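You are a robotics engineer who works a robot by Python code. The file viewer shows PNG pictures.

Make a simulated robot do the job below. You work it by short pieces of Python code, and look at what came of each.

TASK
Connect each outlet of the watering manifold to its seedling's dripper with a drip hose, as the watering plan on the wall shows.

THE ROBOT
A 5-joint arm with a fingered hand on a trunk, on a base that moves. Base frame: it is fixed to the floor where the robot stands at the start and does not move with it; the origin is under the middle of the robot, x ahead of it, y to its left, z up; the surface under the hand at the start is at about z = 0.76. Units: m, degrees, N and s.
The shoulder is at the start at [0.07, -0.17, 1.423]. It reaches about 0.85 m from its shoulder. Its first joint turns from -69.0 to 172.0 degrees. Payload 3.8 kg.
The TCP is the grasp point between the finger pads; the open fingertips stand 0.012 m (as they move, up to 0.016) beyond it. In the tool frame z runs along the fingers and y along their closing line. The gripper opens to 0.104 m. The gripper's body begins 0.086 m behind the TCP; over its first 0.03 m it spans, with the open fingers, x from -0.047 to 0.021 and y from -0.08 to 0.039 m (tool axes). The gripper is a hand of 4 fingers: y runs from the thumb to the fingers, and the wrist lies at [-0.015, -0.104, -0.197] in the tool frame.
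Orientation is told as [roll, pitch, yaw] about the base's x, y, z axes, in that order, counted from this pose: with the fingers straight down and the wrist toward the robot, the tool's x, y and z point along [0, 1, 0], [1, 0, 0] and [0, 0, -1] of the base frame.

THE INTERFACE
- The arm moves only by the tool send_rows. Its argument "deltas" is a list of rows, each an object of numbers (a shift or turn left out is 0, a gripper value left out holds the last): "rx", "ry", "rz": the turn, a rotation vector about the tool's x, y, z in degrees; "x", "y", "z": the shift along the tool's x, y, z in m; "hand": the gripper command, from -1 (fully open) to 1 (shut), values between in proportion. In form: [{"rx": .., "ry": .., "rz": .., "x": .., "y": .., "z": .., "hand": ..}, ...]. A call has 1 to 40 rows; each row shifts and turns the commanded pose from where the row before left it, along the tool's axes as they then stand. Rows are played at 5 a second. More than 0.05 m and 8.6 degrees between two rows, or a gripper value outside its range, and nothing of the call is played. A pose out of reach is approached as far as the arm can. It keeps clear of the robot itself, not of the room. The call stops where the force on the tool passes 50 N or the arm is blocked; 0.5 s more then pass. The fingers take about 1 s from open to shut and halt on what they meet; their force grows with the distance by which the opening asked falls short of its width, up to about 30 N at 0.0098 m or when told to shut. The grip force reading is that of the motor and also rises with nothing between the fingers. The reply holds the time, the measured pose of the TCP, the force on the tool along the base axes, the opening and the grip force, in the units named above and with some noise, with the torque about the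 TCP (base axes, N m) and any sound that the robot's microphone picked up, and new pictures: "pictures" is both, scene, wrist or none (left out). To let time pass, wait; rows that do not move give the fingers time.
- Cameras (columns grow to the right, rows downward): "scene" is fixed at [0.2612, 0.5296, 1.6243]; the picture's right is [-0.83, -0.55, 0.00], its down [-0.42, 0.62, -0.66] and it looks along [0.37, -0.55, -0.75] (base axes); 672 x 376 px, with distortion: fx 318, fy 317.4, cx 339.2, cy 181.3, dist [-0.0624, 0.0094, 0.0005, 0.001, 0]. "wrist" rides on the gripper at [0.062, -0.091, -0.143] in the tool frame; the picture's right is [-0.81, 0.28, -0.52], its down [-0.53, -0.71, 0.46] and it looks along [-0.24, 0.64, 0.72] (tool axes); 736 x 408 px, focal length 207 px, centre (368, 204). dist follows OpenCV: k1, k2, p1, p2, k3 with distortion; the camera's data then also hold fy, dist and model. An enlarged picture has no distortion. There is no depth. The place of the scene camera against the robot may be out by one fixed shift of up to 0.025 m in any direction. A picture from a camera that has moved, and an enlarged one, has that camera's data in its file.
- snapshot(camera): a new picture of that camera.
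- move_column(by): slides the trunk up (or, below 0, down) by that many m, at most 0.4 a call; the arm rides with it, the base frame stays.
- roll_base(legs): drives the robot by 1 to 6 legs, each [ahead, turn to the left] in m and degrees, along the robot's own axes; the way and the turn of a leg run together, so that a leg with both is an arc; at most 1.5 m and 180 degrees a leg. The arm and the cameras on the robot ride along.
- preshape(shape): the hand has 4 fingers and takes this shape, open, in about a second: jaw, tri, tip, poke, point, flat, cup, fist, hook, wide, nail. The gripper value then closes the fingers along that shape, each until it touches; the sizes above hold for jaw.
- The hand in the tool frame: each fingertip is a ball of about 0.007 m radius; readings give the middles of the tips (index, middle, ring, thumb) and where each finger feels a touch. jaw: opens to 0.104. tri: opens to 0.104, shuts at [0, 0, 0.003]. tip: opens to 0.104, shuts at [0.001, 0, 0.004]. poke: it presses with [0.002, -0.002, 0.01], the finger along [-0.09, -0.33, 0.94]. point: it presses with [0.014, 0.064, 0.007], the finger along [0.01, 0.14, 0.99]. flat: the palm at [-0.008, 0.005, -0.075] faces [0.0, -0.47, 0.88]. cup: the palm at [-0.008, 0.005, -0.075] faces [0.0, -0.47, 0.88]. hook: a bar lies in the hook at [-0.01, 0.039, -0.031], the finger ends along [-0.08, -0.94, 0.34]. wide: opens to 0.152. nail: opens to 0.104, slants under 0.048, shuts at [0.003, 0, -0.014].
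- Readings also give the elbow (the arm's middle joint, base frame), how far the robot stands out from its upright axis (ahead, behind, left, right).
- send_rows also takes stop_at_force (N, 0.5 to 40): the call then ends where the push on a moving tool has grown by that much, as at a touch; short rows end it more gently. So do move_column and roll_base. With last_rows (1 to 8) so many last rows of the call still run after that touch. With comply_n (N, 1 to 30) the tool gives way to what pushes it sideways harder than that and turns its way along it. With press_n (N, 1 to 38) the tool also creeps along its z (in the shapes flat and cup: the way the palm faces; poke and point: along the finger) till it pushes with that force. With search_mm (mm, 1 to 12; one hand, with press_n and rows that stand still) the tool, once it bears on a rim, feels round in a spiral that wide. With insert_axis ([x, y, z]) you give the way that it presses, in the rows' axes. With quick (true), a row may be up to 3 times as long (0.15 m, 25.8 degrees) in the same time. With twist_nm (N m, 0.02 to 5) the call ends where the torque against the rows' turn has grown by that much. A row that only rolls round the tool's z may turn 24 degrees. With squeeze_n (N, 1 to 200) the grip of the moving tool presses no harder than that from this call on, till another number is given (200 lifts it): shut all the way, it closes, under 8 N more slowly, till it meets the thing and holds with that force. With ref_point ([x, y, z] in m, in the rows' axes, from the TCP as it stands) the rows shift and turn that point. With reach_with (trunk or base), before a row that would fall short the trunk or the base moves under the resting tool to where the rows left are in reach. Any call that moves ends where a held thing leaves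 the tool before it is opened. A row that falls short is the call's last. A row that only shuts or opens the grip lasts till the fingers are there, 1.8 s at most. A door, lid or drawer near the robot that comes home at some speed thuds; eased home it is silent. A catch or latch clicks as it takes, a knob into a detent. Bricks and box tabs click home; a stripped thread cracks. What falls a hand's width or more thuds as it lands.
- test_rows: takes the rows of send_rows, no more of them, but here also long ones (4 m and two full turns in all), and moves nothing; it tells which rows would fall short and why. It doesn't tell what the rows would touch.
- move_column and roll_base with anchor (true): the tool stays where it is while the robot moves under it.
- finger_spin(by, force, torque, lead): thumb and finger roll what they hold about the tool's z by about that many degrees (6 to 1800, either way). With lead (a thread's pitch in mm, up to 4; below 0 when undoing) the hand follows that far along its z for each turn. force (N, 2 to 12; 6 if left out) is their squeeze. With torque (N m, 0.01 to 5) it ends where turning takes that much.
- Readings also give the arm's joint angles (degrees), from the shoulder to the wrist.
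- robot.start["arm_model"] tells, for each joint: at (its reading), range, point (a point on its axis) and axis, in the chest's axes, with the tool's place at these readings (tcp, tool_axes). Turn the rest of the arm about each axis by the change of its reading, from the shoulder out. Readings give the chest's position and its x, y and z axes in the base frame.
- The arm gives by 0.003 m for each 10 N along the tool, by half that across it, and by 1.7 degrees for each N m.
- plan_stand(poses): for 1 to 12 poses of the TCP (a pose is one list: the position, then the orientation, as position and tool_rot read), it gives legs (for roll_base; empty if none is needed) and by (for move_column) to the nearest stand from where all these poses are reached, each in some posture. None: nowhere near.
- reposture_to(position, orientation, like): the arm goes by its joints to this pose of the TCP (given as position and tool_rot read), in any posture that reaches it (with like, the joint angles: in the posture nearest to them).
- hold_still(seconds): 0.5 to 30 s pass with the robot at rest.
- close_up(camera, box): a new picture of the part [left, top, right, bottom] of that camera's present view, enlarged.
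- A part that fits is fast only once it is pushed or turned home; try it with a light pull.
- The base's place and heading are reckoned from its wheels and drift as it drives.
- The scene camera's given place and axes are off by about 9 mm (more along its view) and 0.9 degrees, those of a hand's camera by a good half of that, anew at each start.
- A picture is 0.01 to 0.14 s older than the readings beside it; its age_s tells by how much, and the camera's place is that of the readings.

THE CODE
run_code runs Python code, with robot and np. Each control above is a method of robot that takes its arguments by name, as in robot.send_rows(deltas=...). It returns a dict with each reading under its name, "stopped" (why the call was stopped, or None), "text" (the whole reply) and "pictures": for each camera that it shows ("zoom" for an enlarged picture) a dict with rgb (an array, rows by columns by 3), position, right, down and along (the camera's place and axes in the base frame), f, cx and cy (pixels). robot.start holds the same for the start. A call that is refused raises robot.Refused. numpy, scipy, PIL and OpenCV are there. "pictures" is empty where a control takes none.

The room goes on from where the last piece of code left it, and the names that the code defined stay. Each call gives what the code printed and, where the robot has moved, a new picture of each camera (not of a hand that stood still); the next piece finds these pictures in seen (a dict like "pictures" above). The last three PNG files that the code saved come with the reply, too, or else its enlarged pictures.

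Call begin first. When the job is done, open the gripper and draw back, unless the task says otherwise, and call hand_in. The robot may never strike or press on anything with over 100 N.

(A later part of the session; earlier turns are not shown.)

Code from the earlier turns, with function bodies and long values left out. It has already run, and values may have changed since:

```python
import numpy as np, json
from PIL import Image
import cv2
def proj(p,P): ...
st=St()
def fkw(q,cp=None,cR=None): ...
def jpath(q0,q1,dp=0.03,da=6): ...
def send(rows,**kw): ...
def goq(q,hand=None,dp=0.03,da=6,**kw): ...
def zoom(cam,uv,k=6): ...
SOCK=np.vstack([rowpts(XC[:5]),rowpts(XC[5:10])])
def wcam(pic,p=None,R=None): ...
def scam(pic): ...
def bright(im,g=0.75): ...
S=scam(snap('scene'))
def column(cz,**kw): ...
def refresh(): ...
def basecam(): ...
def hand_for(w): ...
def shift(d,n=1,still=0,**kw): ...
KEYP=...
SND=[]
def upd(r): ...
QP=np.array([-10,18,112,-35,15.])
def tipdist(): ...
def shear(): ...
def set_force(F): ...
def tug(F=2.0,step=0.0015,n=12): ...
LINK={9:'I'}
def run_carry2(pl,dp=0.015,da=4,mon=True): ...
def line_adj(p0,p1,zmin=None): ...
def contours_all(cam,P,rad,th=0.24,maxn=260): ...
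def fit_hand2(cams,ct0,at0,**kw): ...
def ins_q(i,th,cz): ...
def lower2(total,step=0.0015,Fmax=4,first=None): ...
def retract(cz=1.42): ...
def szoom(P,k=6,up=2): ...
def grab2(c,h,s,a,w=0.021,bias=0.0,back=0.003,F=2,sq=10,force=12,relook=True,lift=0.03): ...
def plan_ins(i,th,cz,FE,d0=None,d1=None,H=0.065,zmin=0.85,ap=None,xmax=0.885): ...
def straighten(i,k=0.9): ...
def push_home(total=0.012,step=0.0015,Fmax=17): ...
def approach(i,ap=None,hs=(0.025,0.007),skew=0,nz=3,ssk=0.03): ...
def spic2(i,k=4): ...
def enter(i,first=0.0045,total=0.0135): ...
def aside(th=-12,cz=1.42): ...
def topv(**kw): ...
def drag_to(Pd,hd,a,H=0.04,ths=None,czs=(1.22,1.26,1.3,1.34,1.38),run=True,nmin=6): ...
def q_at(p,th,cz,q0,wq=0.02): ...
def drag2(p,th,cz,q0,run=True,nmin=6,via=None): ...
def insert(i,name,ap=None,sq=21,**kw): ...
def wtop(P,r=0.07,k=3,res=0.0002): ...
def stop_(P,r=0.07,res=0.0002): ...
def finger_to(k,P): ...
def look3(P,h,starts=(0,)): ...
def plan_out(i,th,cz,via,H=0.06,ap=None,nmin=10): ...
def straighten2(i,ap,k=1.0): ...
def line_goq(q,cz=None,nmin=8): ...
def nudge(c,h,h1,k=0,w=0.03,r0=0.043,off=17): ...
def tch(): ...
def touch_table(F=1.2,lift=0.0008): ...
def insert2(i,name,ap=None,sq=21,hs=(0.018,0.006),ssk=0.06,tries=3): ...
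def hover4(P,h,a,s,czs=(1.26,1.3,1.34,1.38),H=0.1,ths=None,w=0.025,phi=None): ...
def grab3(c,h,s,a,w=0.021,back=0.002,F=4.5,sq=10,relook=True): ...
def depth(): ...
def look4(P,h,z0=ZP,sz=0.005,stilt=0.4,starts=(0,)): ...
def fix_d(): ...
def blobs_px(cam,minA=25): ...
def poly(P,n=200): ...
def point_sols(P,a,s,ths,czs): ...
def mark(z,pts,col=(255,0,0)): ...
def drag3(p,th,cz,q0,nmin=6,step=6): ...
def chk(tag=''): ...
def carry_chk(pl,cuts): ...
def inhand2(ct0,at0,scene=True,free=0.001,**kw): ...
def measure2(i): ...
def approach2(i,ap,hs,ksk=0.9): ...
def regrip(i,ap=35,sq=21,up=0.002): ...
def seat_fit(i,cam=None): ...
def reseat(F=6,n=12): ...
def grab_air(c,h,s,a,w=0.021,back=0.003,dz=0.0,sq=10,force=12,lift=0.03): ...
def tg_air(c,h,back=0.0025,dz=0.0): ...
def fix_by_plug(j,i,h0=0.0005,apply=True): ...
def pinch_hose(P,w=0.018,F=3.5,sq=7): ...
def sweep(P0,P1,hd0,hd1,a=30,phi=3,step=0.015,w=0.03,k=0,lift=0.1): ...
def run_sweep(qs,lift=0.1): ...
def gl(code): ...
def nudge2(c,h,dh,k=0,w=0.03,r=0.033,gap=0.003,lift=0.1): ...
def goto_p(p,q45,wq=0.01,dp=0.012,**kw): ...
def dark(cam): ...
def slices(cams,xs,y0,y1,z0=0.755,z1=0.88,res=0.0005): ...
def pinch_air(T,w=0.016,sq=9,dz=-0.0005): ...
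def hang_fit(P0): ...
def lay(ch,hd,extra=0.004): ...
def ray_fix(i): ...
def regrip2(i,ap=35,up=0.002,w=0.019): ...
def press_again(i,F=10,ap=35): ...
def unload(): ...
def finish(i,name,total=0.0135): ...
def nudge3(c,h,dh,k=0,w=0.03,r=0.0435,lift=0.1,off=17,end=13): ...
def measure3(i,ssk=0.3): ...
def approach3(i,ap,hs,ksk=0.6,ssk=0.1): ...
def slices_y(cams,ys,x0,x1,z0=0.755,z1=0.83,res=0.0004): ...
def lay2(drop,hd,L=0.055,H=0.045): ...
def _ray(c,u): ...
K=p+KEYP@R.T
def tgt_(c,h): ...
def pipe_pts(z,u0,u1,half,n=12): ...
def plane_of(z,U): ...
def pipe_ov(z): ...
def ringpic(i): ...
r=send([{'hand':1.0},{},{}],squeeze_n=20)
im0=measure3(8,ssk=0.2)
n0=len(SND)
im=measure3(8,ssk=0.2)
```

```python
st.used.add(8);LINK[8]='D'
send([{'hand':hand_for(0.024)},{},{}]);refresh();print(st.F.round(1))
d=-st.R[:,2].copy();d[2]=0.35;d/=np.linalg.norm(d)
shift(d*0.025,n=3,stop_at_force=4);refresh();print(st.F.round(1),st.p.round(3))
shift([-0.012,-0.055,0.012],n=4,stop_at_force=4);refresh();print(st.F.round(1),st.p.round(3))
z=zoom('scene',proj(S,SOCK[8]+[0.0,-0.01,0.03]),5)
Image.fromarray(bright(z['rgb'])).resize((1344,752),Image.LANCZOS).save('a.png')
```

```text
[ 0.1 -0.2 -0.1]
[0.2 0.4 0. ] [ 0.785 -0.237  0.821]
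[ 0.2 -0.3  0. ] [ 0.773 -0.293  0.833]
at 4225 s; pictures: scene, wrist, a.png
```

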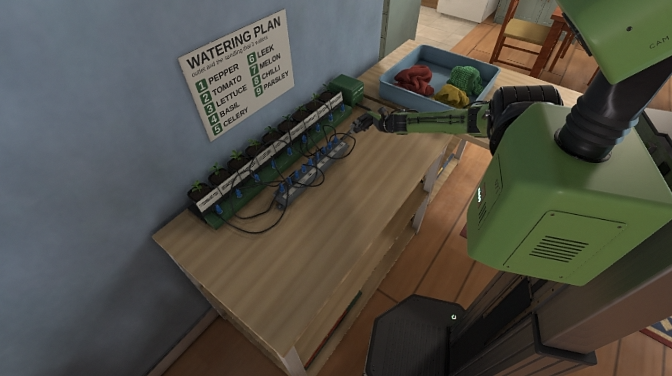

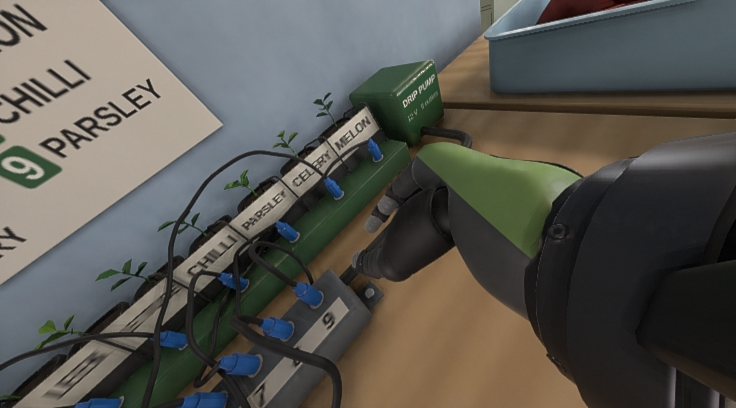

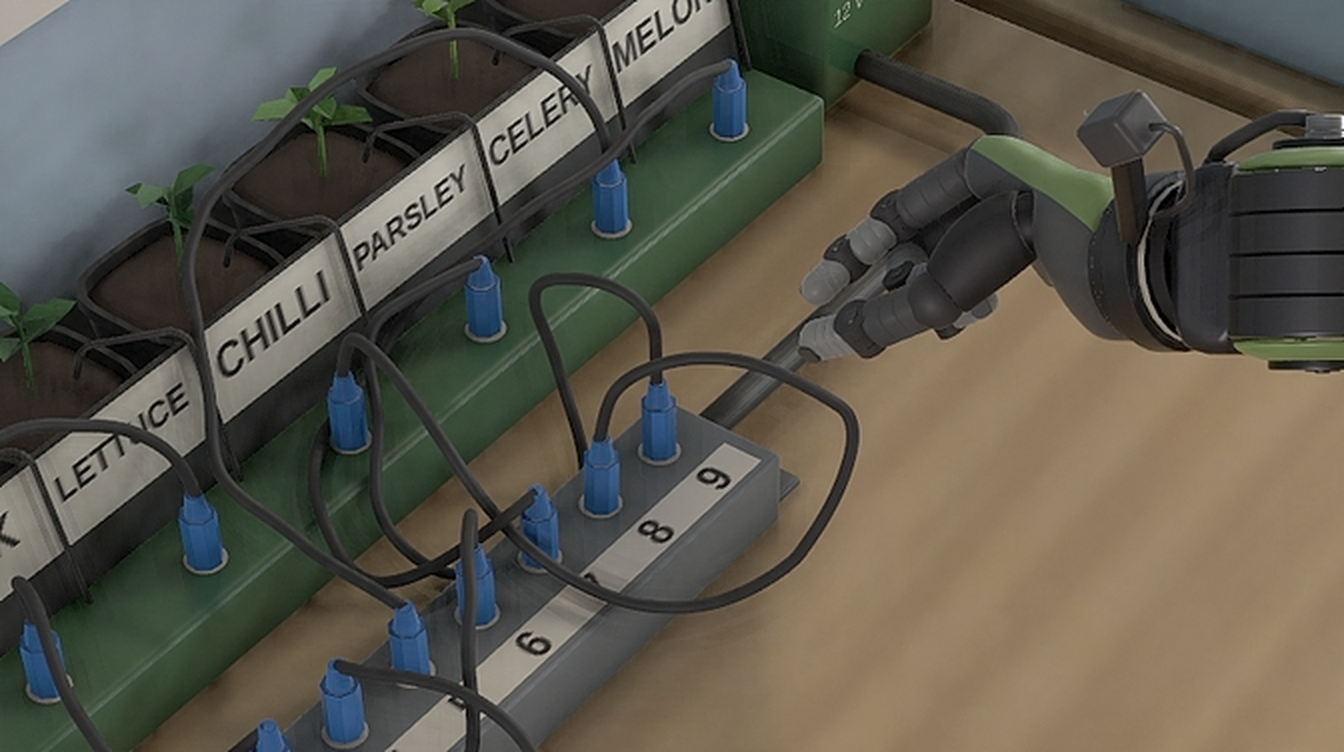

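```python
column(1.47,stop_at_force=4);refresh()
res={};ims=[]
for i in range(18):
    try:
        hgt,im=seat_fit(i);res[i]=round(float(hgt),1);im=cv2.resize(im,(150,210));cv2.putText(im,'%d:%.1f'%(i,hgt),(3,15),0,0.55,(255,255,255),1);ims.append(im)
    except Exception as e: print(i,e);ims.append(np.zeros((210,150,3),np.uint8))
print(res,LINK)
Image.fromarray(np.vstack([np.hstack(ims[:9]),np.hstack(ims[9:])])).save('a.png')
print([s for s in SND if 'pop' in s[1]], SND[-8:])
```

```text
{0: -0.2, 1: 1.4, 2: 0.8, 3: 0.9, 4: -0.9, 5: 0.1, 6: 0.1, 7: -0.2, 8: 0.5, 9: 1.0, 10: 0.2, 11: 0.4, 12: 0.3, 13: 0.0, 14: 0.0, 15: 1.0, 16: 1.1, 17: 0.6} {9: 'I', 10: 'F', 11: 'H', 12: 'E', 13: 'G', 0: 'H', 1: 'I', 2: 'G', 3: 'F', 14: 'A', 15: 'D', 16: 'B', 17: 'C', 4: 'B', 5: 'E', 6: 'C', 7: 'A', 8: 'D'}
[] [(2354.4, 'heard: snap'), (2633.8, 'heard: snap'), (3006.0, 'heard: snap'), (3315.0, 'heard: snap'), (3550.2, 'heard: snap'), (3717.9, 'heard: snap'), (3919.3, 'heard: snap'), (4199.0, 'heard: snap')]
at 4238 s; pictures: scene, wrist, a.png
```

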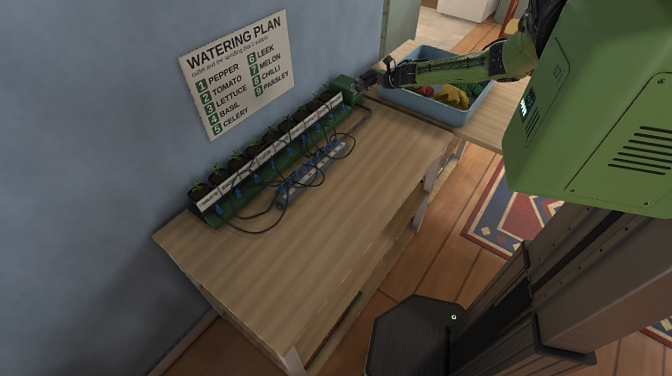

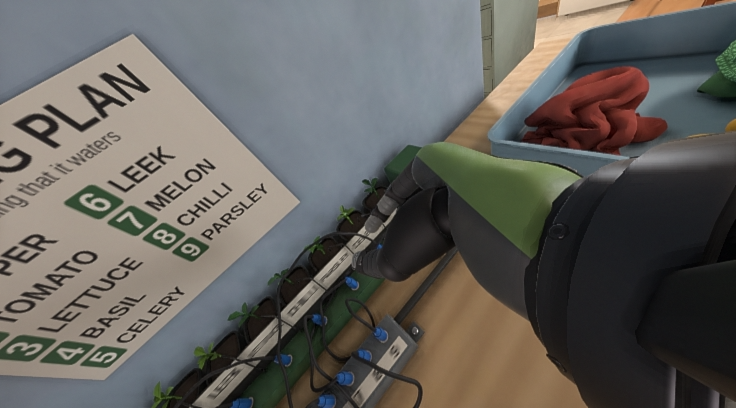

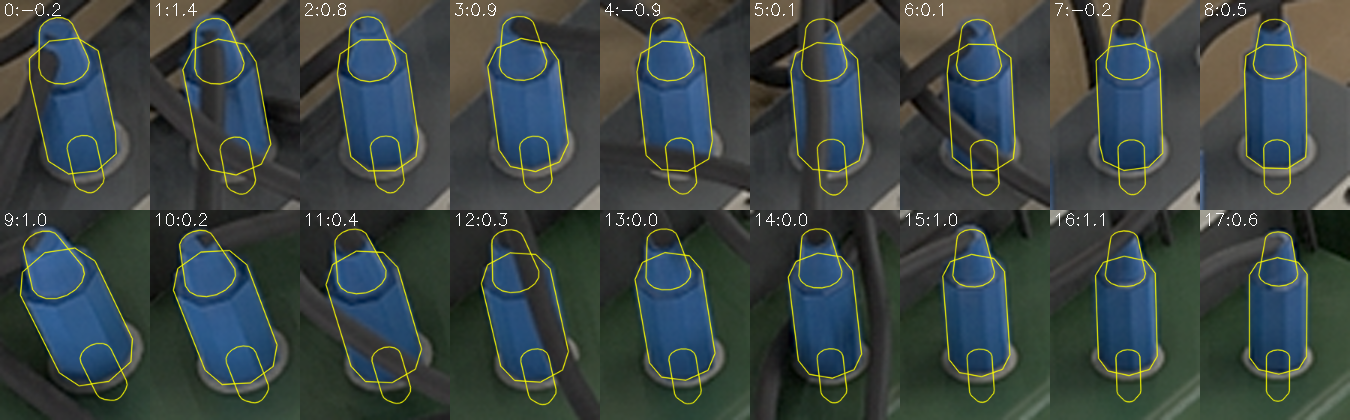

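```python
def savez(P,k,name,size=(1344,752)):
    z=zoom('scene',proj(S,np.array(P)),k);Image.fromarray(bright(z['rgb'])).resize(size,Image.LANCZOS).save(name)
savez([0.84,0.13,0.81],4.5,'a.png');savez([0.85,-0.12,0.82],4.5,'b.png')
z=robot.close_up(camera='scene',box=[165,5,305,145])['pictures']['zoom'];Image.fromarray(z['rgb']).save('c.png')
```

```text
at 4238 s; pictures: a.png, b.png, c.png
```

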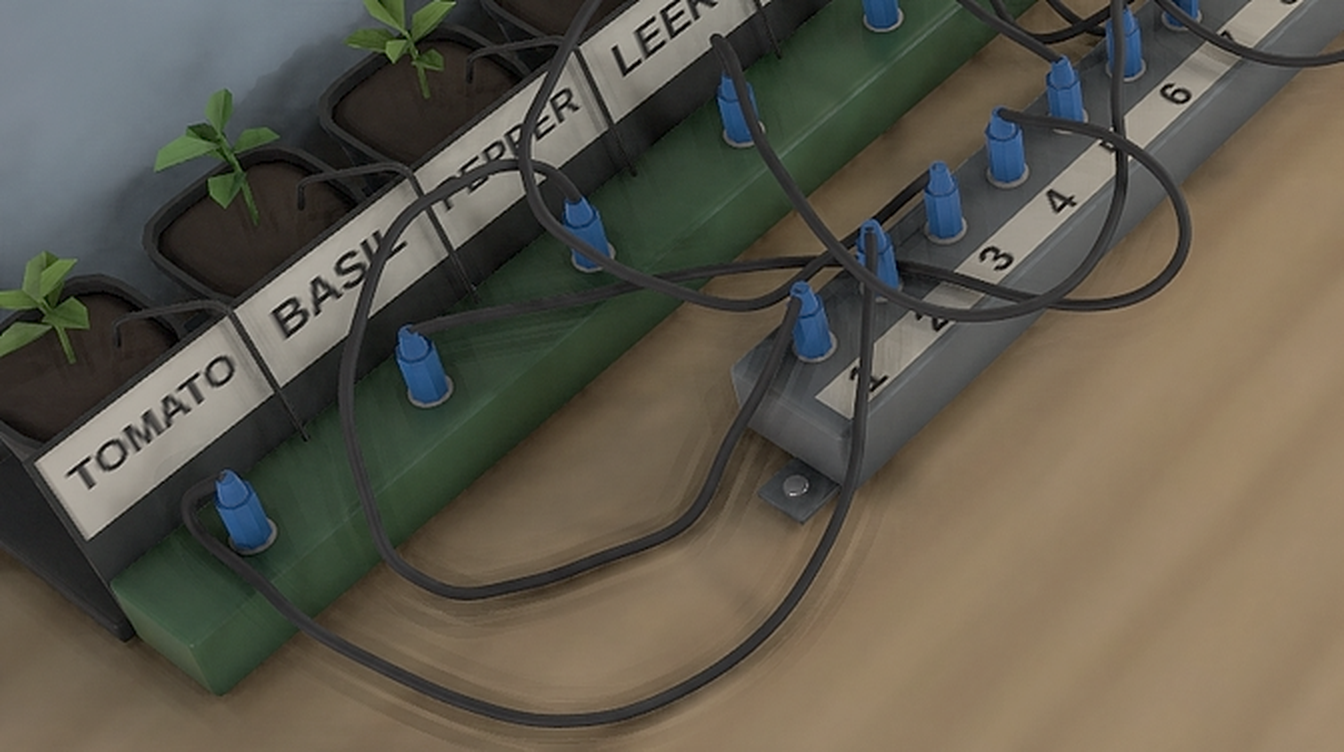

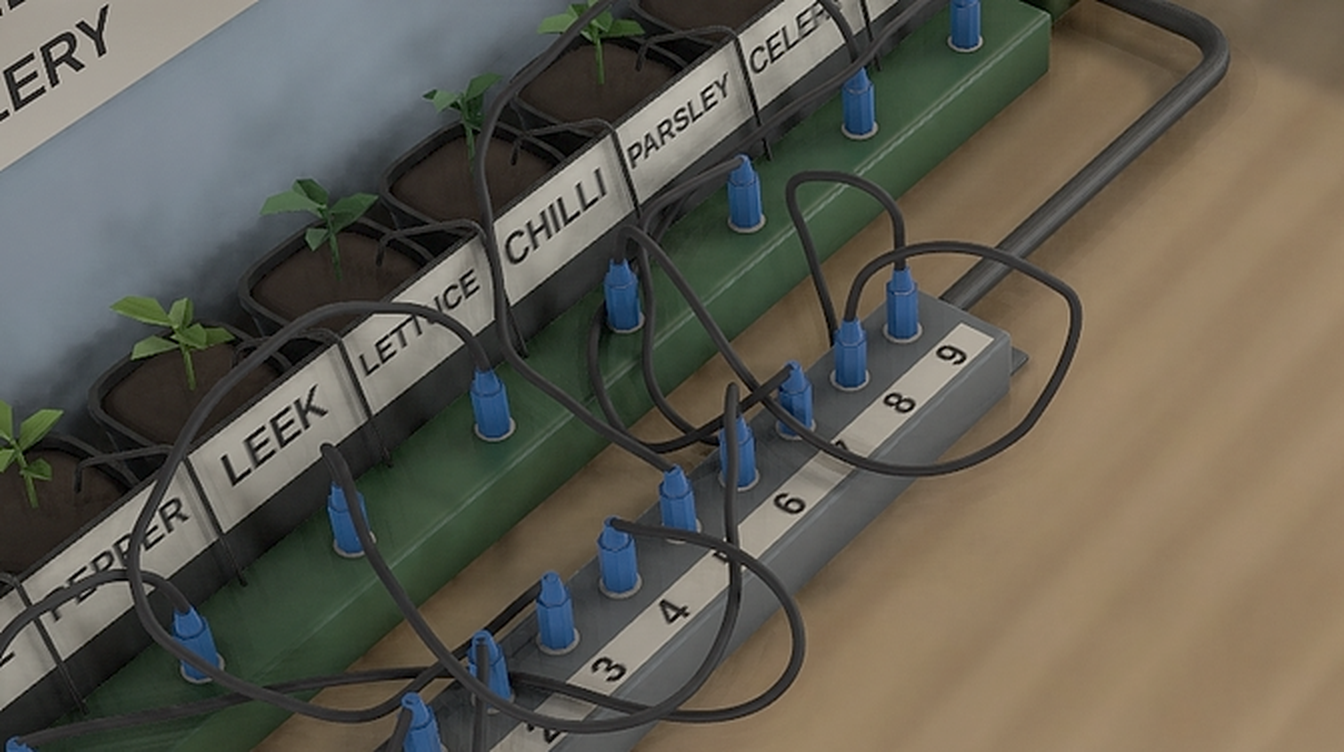

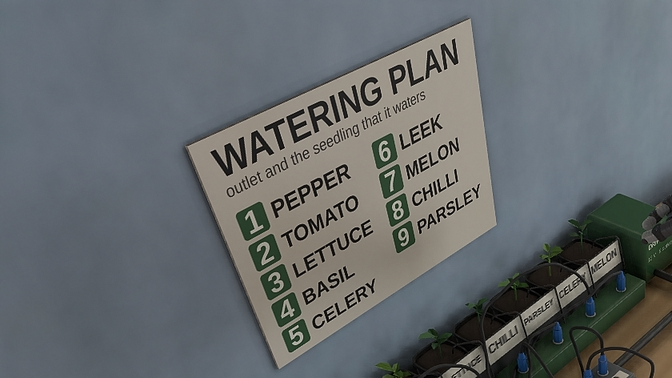

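```python
shift([-0.04,-0.03,-0.03],n=3);refresh()
z=wcam(zoom('wrist',proj(basecam(),np.array([0.865,-0.2,0.8])),3.5));Image.fromarray(bright(z['rgb'])).resize((1472,816),Image.LANCZOS).save('a.png')
savez([0.87,-0.22,0.82],6,'b.png')
print(QP,np.array([p.round(2) for p,R in jpath(st.q,QP)][::4]))
```

```text
[-10.  18. 112. -35.  15.] [[ 0.73 -0.32  0.99]
 [ 0.73 -0.22  0.96]
 [ 0.72 -0.12  0.96]
 [ 0.71 -0.04  0.98]
 [ 0.7   0.02  1.03]]
at 4239 s; pictures: scene, wrist, a.png, b.png
```

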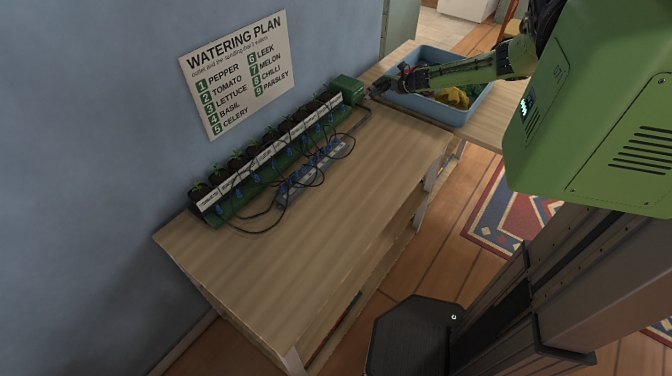

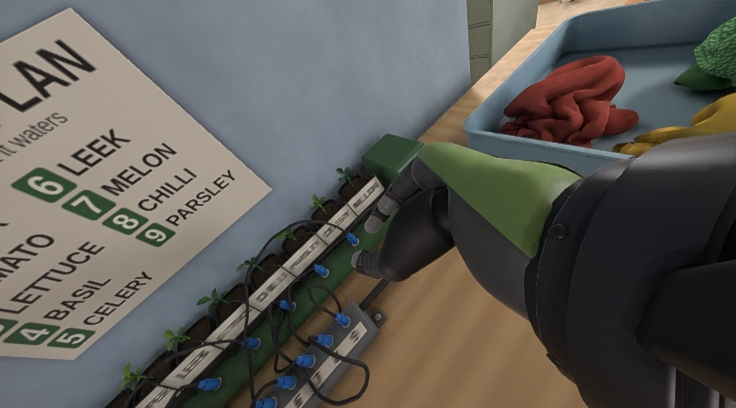

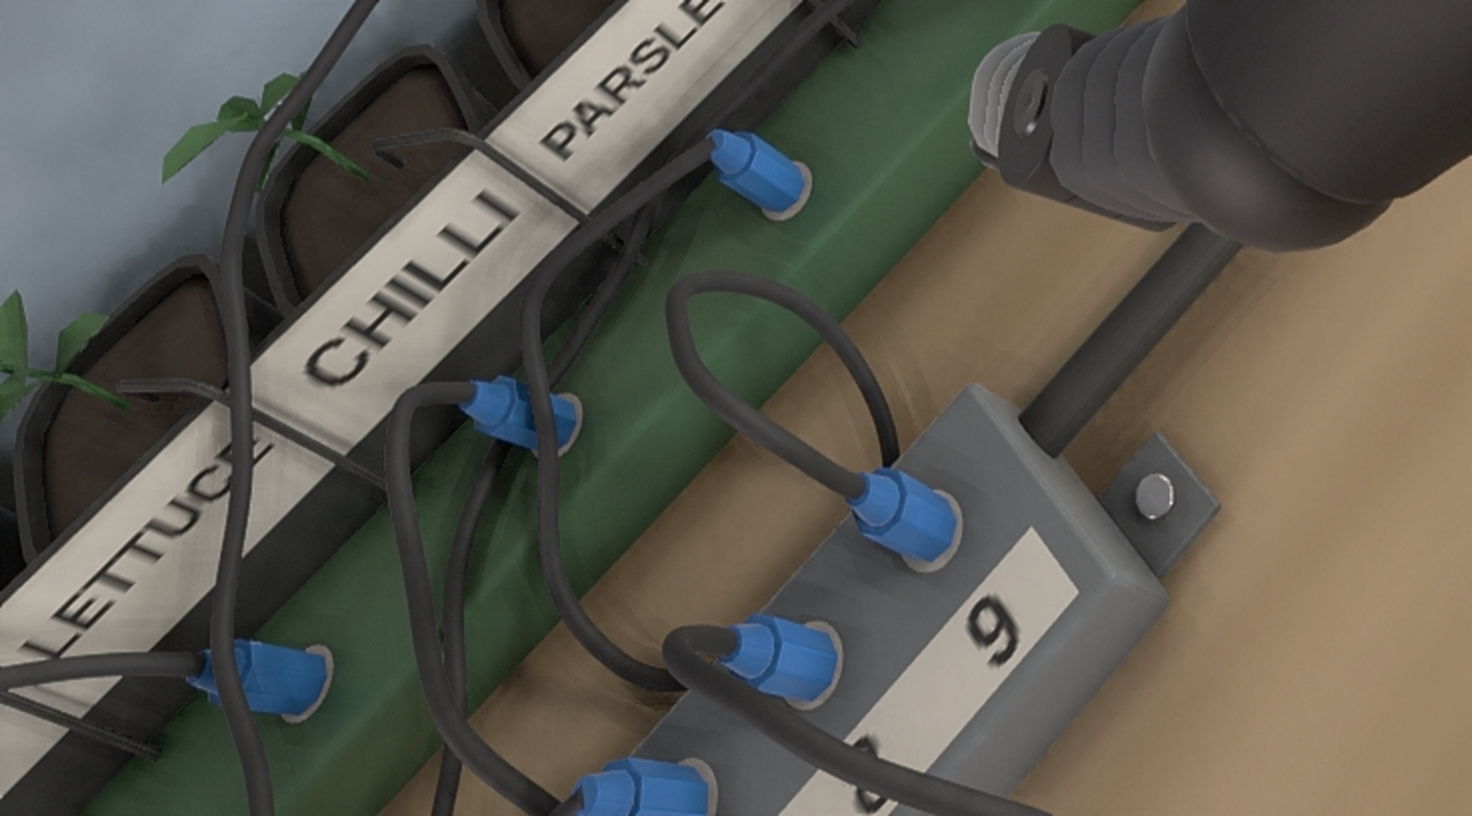

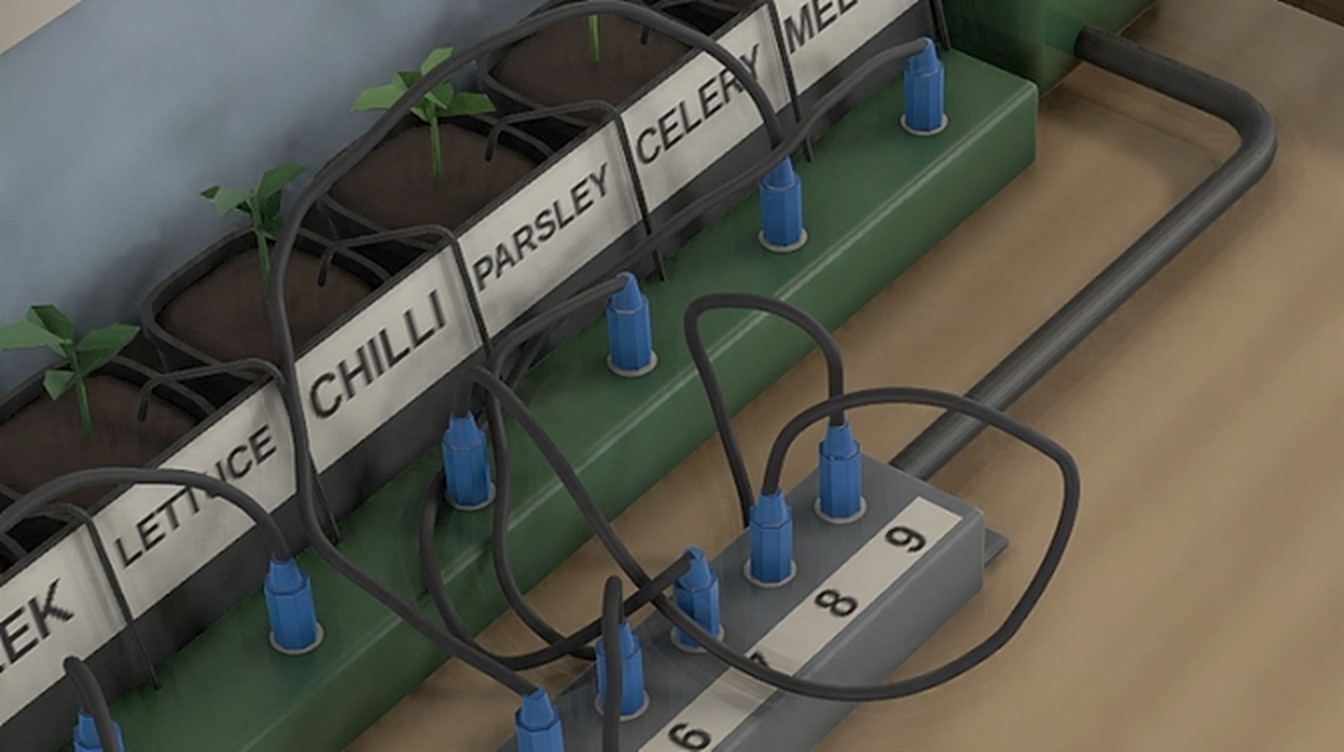

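```python
shift([-0.10,0.0,0.06],n=4,stop_at_force=4);refresh()
K=np.array([p+KEYP@R.T for p,R in jpath(st.q,QP)]);print('low',K[...,2].min().round(3),'maxx',K[...,0].max().round(3))
if K[...,2].min()>0.92: goq(QP);refresh()
send([{'hand':-1.0},{},{}],squeeze_n=200);refresh()
shift([-0.10,-0.03,0.0],n=4,stop_at_force=4);refresh()
n0=len(SND);upd(robot.hold_still(seconds=8));refresh();print(st.p.round(3),st.F.round(1),tch(),SND[n0:])
print({i:round(float(seat_fit(i)[0]),1) for i in range(18)})
now=robot.snapshot(camera='scene')['pictures']['scene']['rgb'];first=robot.start['pictures']['scene']['rgb']
Image.fromarray(np.vstack([cv2.resize(first[:260,140:520],None,fx=2.5,fy=2.5,interpolation=cv2.INTER_CUBIC),cv2.resize(now[:260,140:520],None,fx=2.5,fy=2.5,interpolation=cv2.INTER_CUBIC)])).save('a.png')
```

```text
Traceback (most recent call last):
  File "code409", line 1, in <module>
    shift([-0.10,0.0,0.06],n=4,stop_at_force=4);refresh()
    ~~~~~^^^^^^^^^^^^^^^^^^^^^^^^^^^^^^^^^^^^^^
  File "code27", line 25, in shift
    return send(rows_from(ps[1:],*ps[0],hand=kw.pop('hand',None))+[{}]*still,**kw)
  File "code6", line 5, in send
    r=upd(robot.send_rows(deltas=rows[i:i+40],**kw))
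          ~~~~~~~~~~~~~~~^^^^^^^^^^^^^^^^^^^^^^^^^^
Refused: row 4 steps farther than a row can; nothing moved
at 4239 s; pictures: scene, wrist
```

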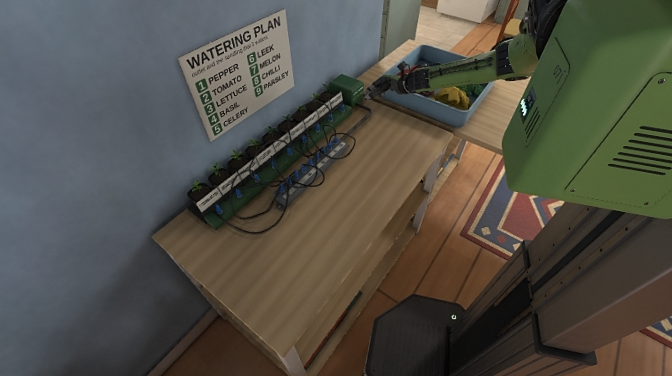

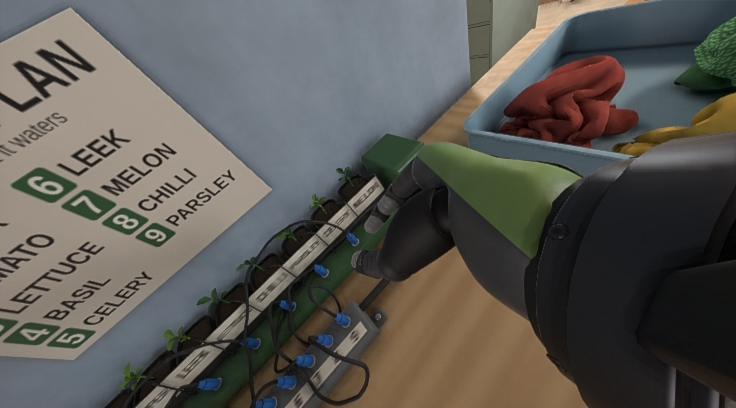

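```python
refresh();print(st.q.round(),st.p.round(3))
q1=st.q.copy();q1[2]=112;q1[0]=0
for name,qa,qb in (('a',st.q,q1),('b',q1,QP)):
    K=np.array([p+KEYP@R.T for p,R in jpath(qa,qb)]);print(name,'low',K[...,2].min().round(3),'maxx',K[...,0].max().round(3),'miny',K[...,1].min().round(3),fkw(qb)[0].round(3))
```

```text
[-17.  52.  62.  -1. 137.] [ 0.732 -0.322  0.987]
a low 0.977 maxx 0.813 miny -0.39 [0.751 0.04  1.366]
b low 1.043 maxx 0.778 miny -0.116 [0.694 0.049 1.053]
at 4240 s; pictures: scene, wrist
```

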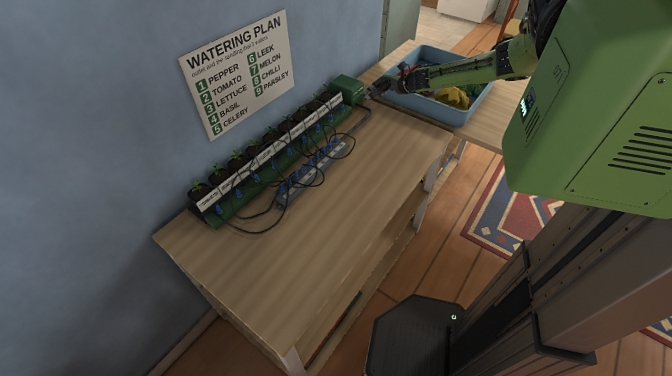

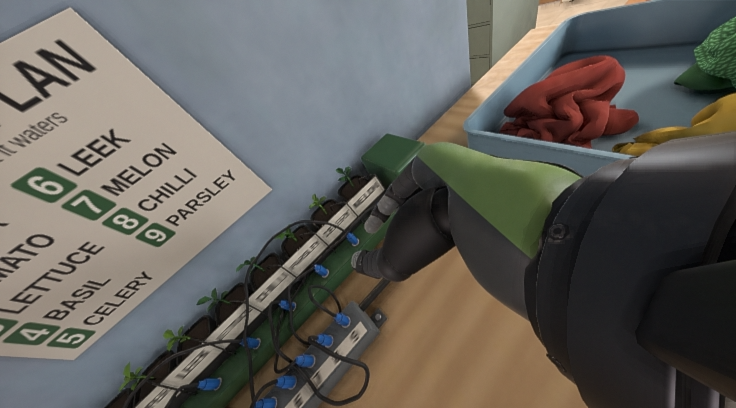

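```python
qv=np.array([-17,38,92,-18,85.]);ok=True
for name,qa,qb in (('a',st.q,qv),('b',qv,QP)):
    K=np.array([p+KEYP@R.T for p,R in jpath(qa,qb)]);print(name,'low',K[...,2].min().round(3),'maxx',K[...,0].max().round(3),fkw(qb)[0].round(3));ok&=K[...,2].min()>0.95 and K[...,0].max()<0.82
if ok:
    goq(qv);refresh();goq(QP);refresh()
    send([{'hand':-1.0},{},{}],squeeze_n=200);refresh()
    n0=len(SND);upd(robot.hold_still(seconds=8));refresh();print(st.p.round(3),st.F.round(1),tch(),SND[n0:])
    print({i:round(float(seat_fit(i)[0]),1) for i in range(18)})
    now=robot.snapshot(camera='scene')['pictures']['scene']['rgb'];first=robot.start['pictures']['scene']['rgb']
    Image.fromarray(np.vstack([cv2.resize(first[:260,140:520],None,fx=2.5,fy=2.5,interpolation=cv2.INTER_CUBIC),cv2.resize(now[:260,140:520],None,fx=2.5,fy=2.5,interpolation=cv2.INTER_CUBIC)])).save('a.png')
```

```text
a low 0.961 maxx 0.74 [ 0.703 -0.097  0.983]
b low 0.974 maxx 0.719 [0.694 0.049 1.053]
[0.692 0.048 1.054] [-0.3 -0.1  0.3] [False, False, False, False] []
{0: -0.2, 1: 1.4, 2: 0.9, 3: 0.9, 4: -0.9, 5: 0.2, 6: 0.3, 7: -0.7, 8: 0.7, 9: 1.1, 10: 0.1, 11: 0.5, 12: 0.4, 13: 0.0, 14: -0.1, 15: 0.0, 16: 0.0, 17: 2.9}
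at 4260 s; pictures: scene, wrist, a.png
```

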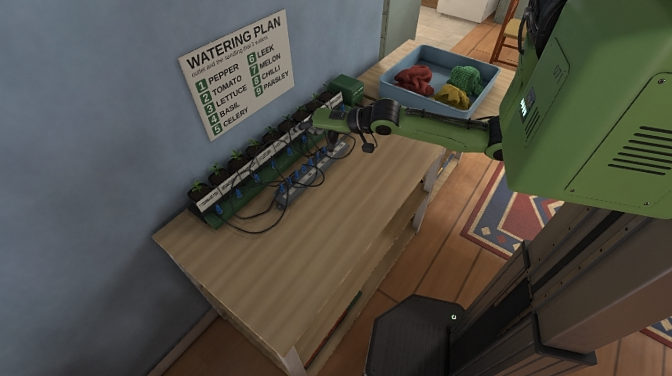

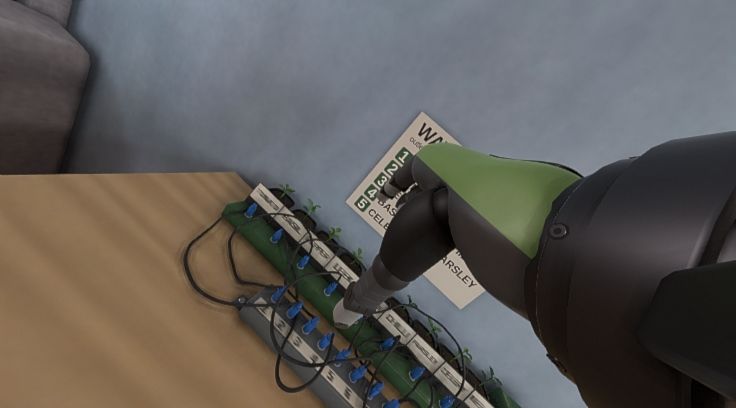

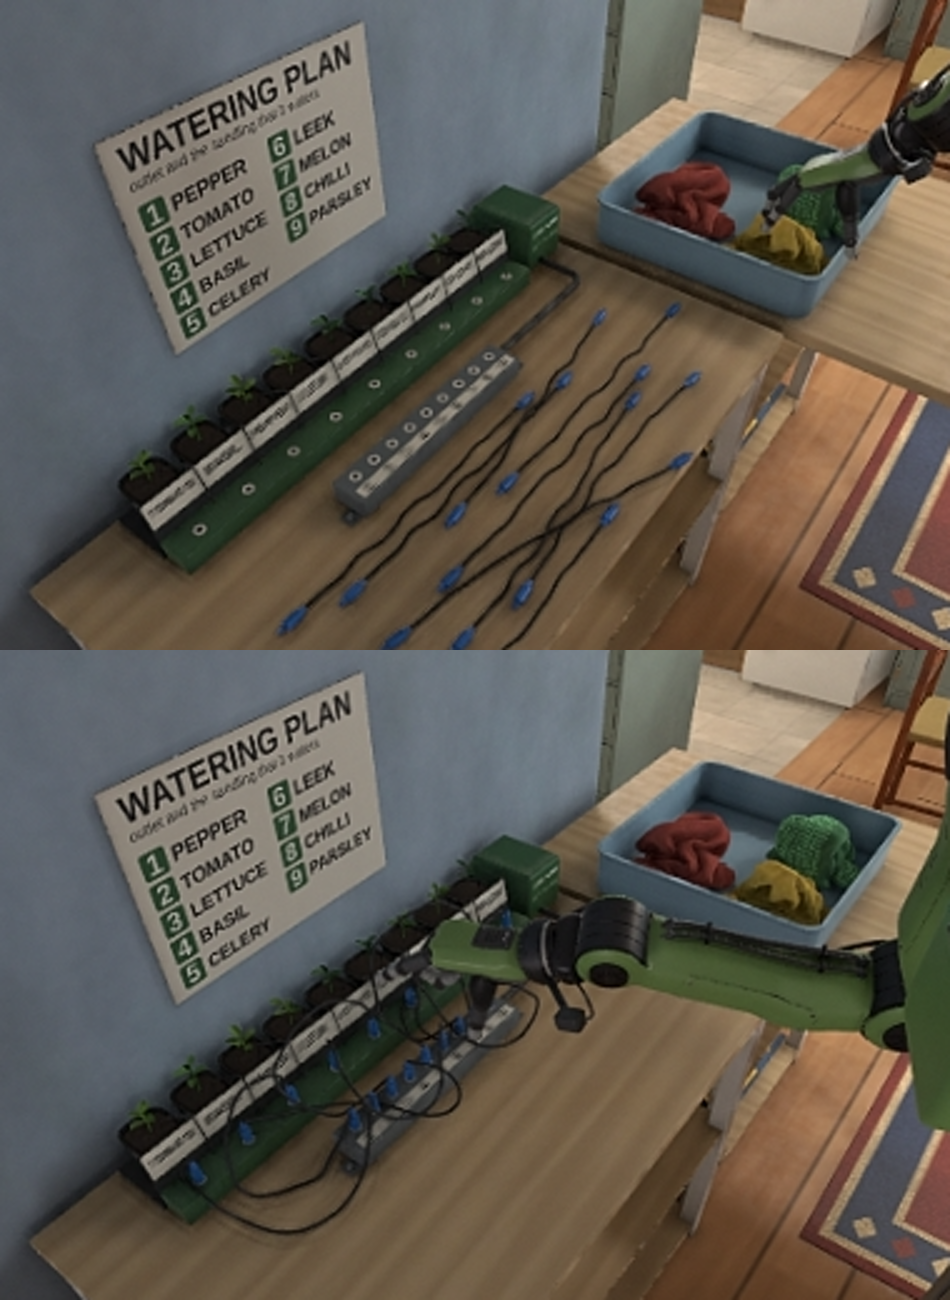

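```python
r=upd(robot.roll_base(legs=[[-0.11,0],[0,-25]]));print(r['stopped']);refresh();print(st.p.round(3),st.base,st.F.round(1),SND[-2:])
res={};ims=[]
for i in range(18):
    hgt,im=seat_fit(i);res[i]=round(float(hgt),1);im=cv2.resize(im,(150,210));cv2.putText(im,'%d:%.1f'%(i,hgt),(3,15),0,0.55,(255,255,255),1);ims.append(im)
print(res)
Image.fromarray(np.vstack([np.hstack(ims[:9]),np.hstack(ims[9:])])).save('a.png')
savez([0.86,-0.05,0.81],2.8,'b.png')
```

```text
None
[ 0.512 -0.225  1.054] [ 0.0211  0.0717 -5.1668] [-0.4 -0.   0. ] [(3919.3, 'heard: snap'), (4199.0, 'heard: snap')]
{0: -0.2, 1: 1.3, 2: 0.8, 3: 0.8, 4: -0.8, 5: 0.1, 6: 0.1, 7: -0.2, 8: 0.4, 9: 1.1, 10: 0.2, 11: 0.4, 12: 0.4, 13: 0.0, 14: 0.0, 15: 1.1, 16: 1.1, 17: 0.5}
at 4263 s; pictures: scene, wrist, a.png, b.png
```

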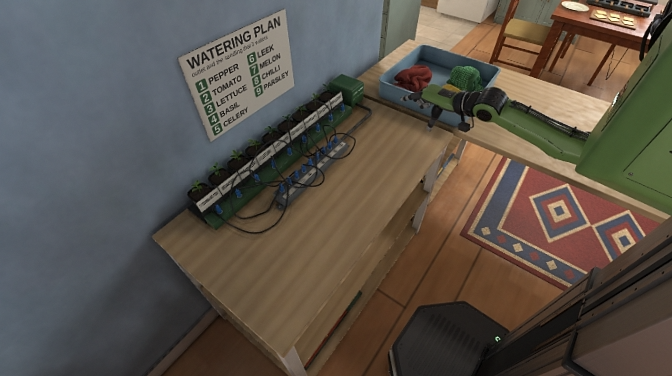

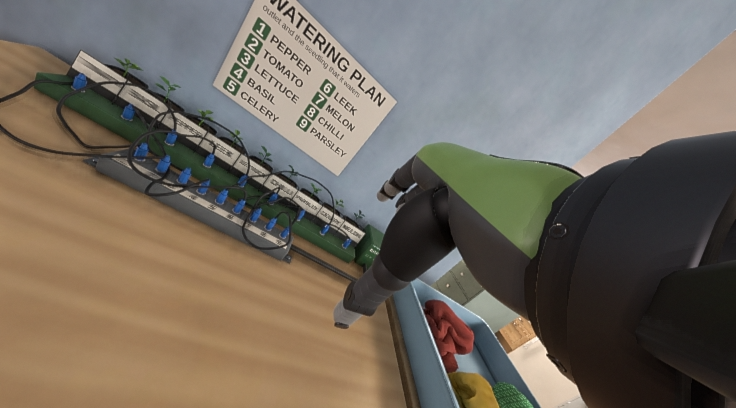

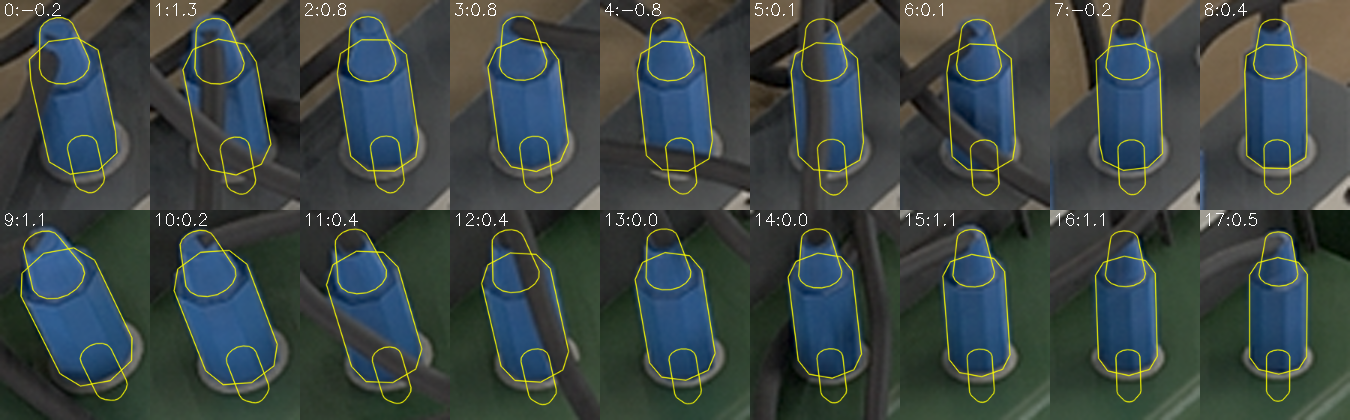

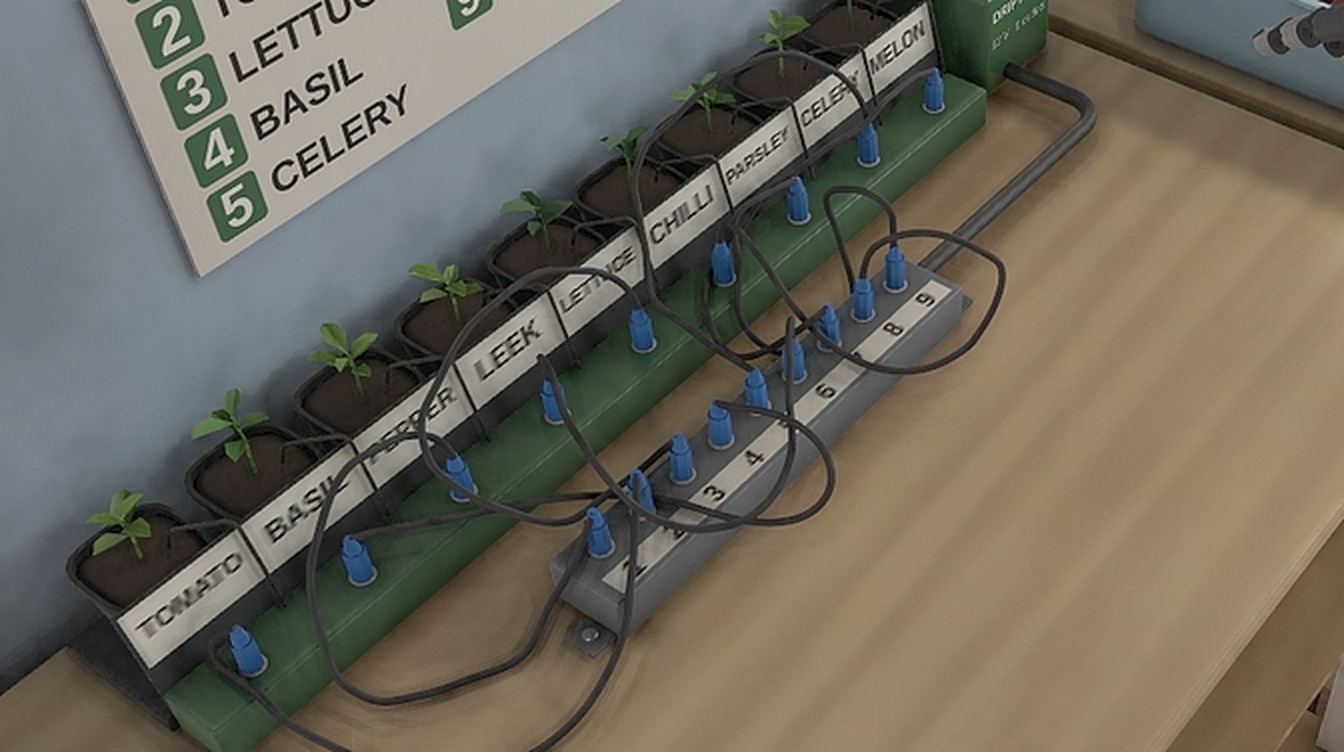

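Request:
hand_in()

```text
Handed in.
```

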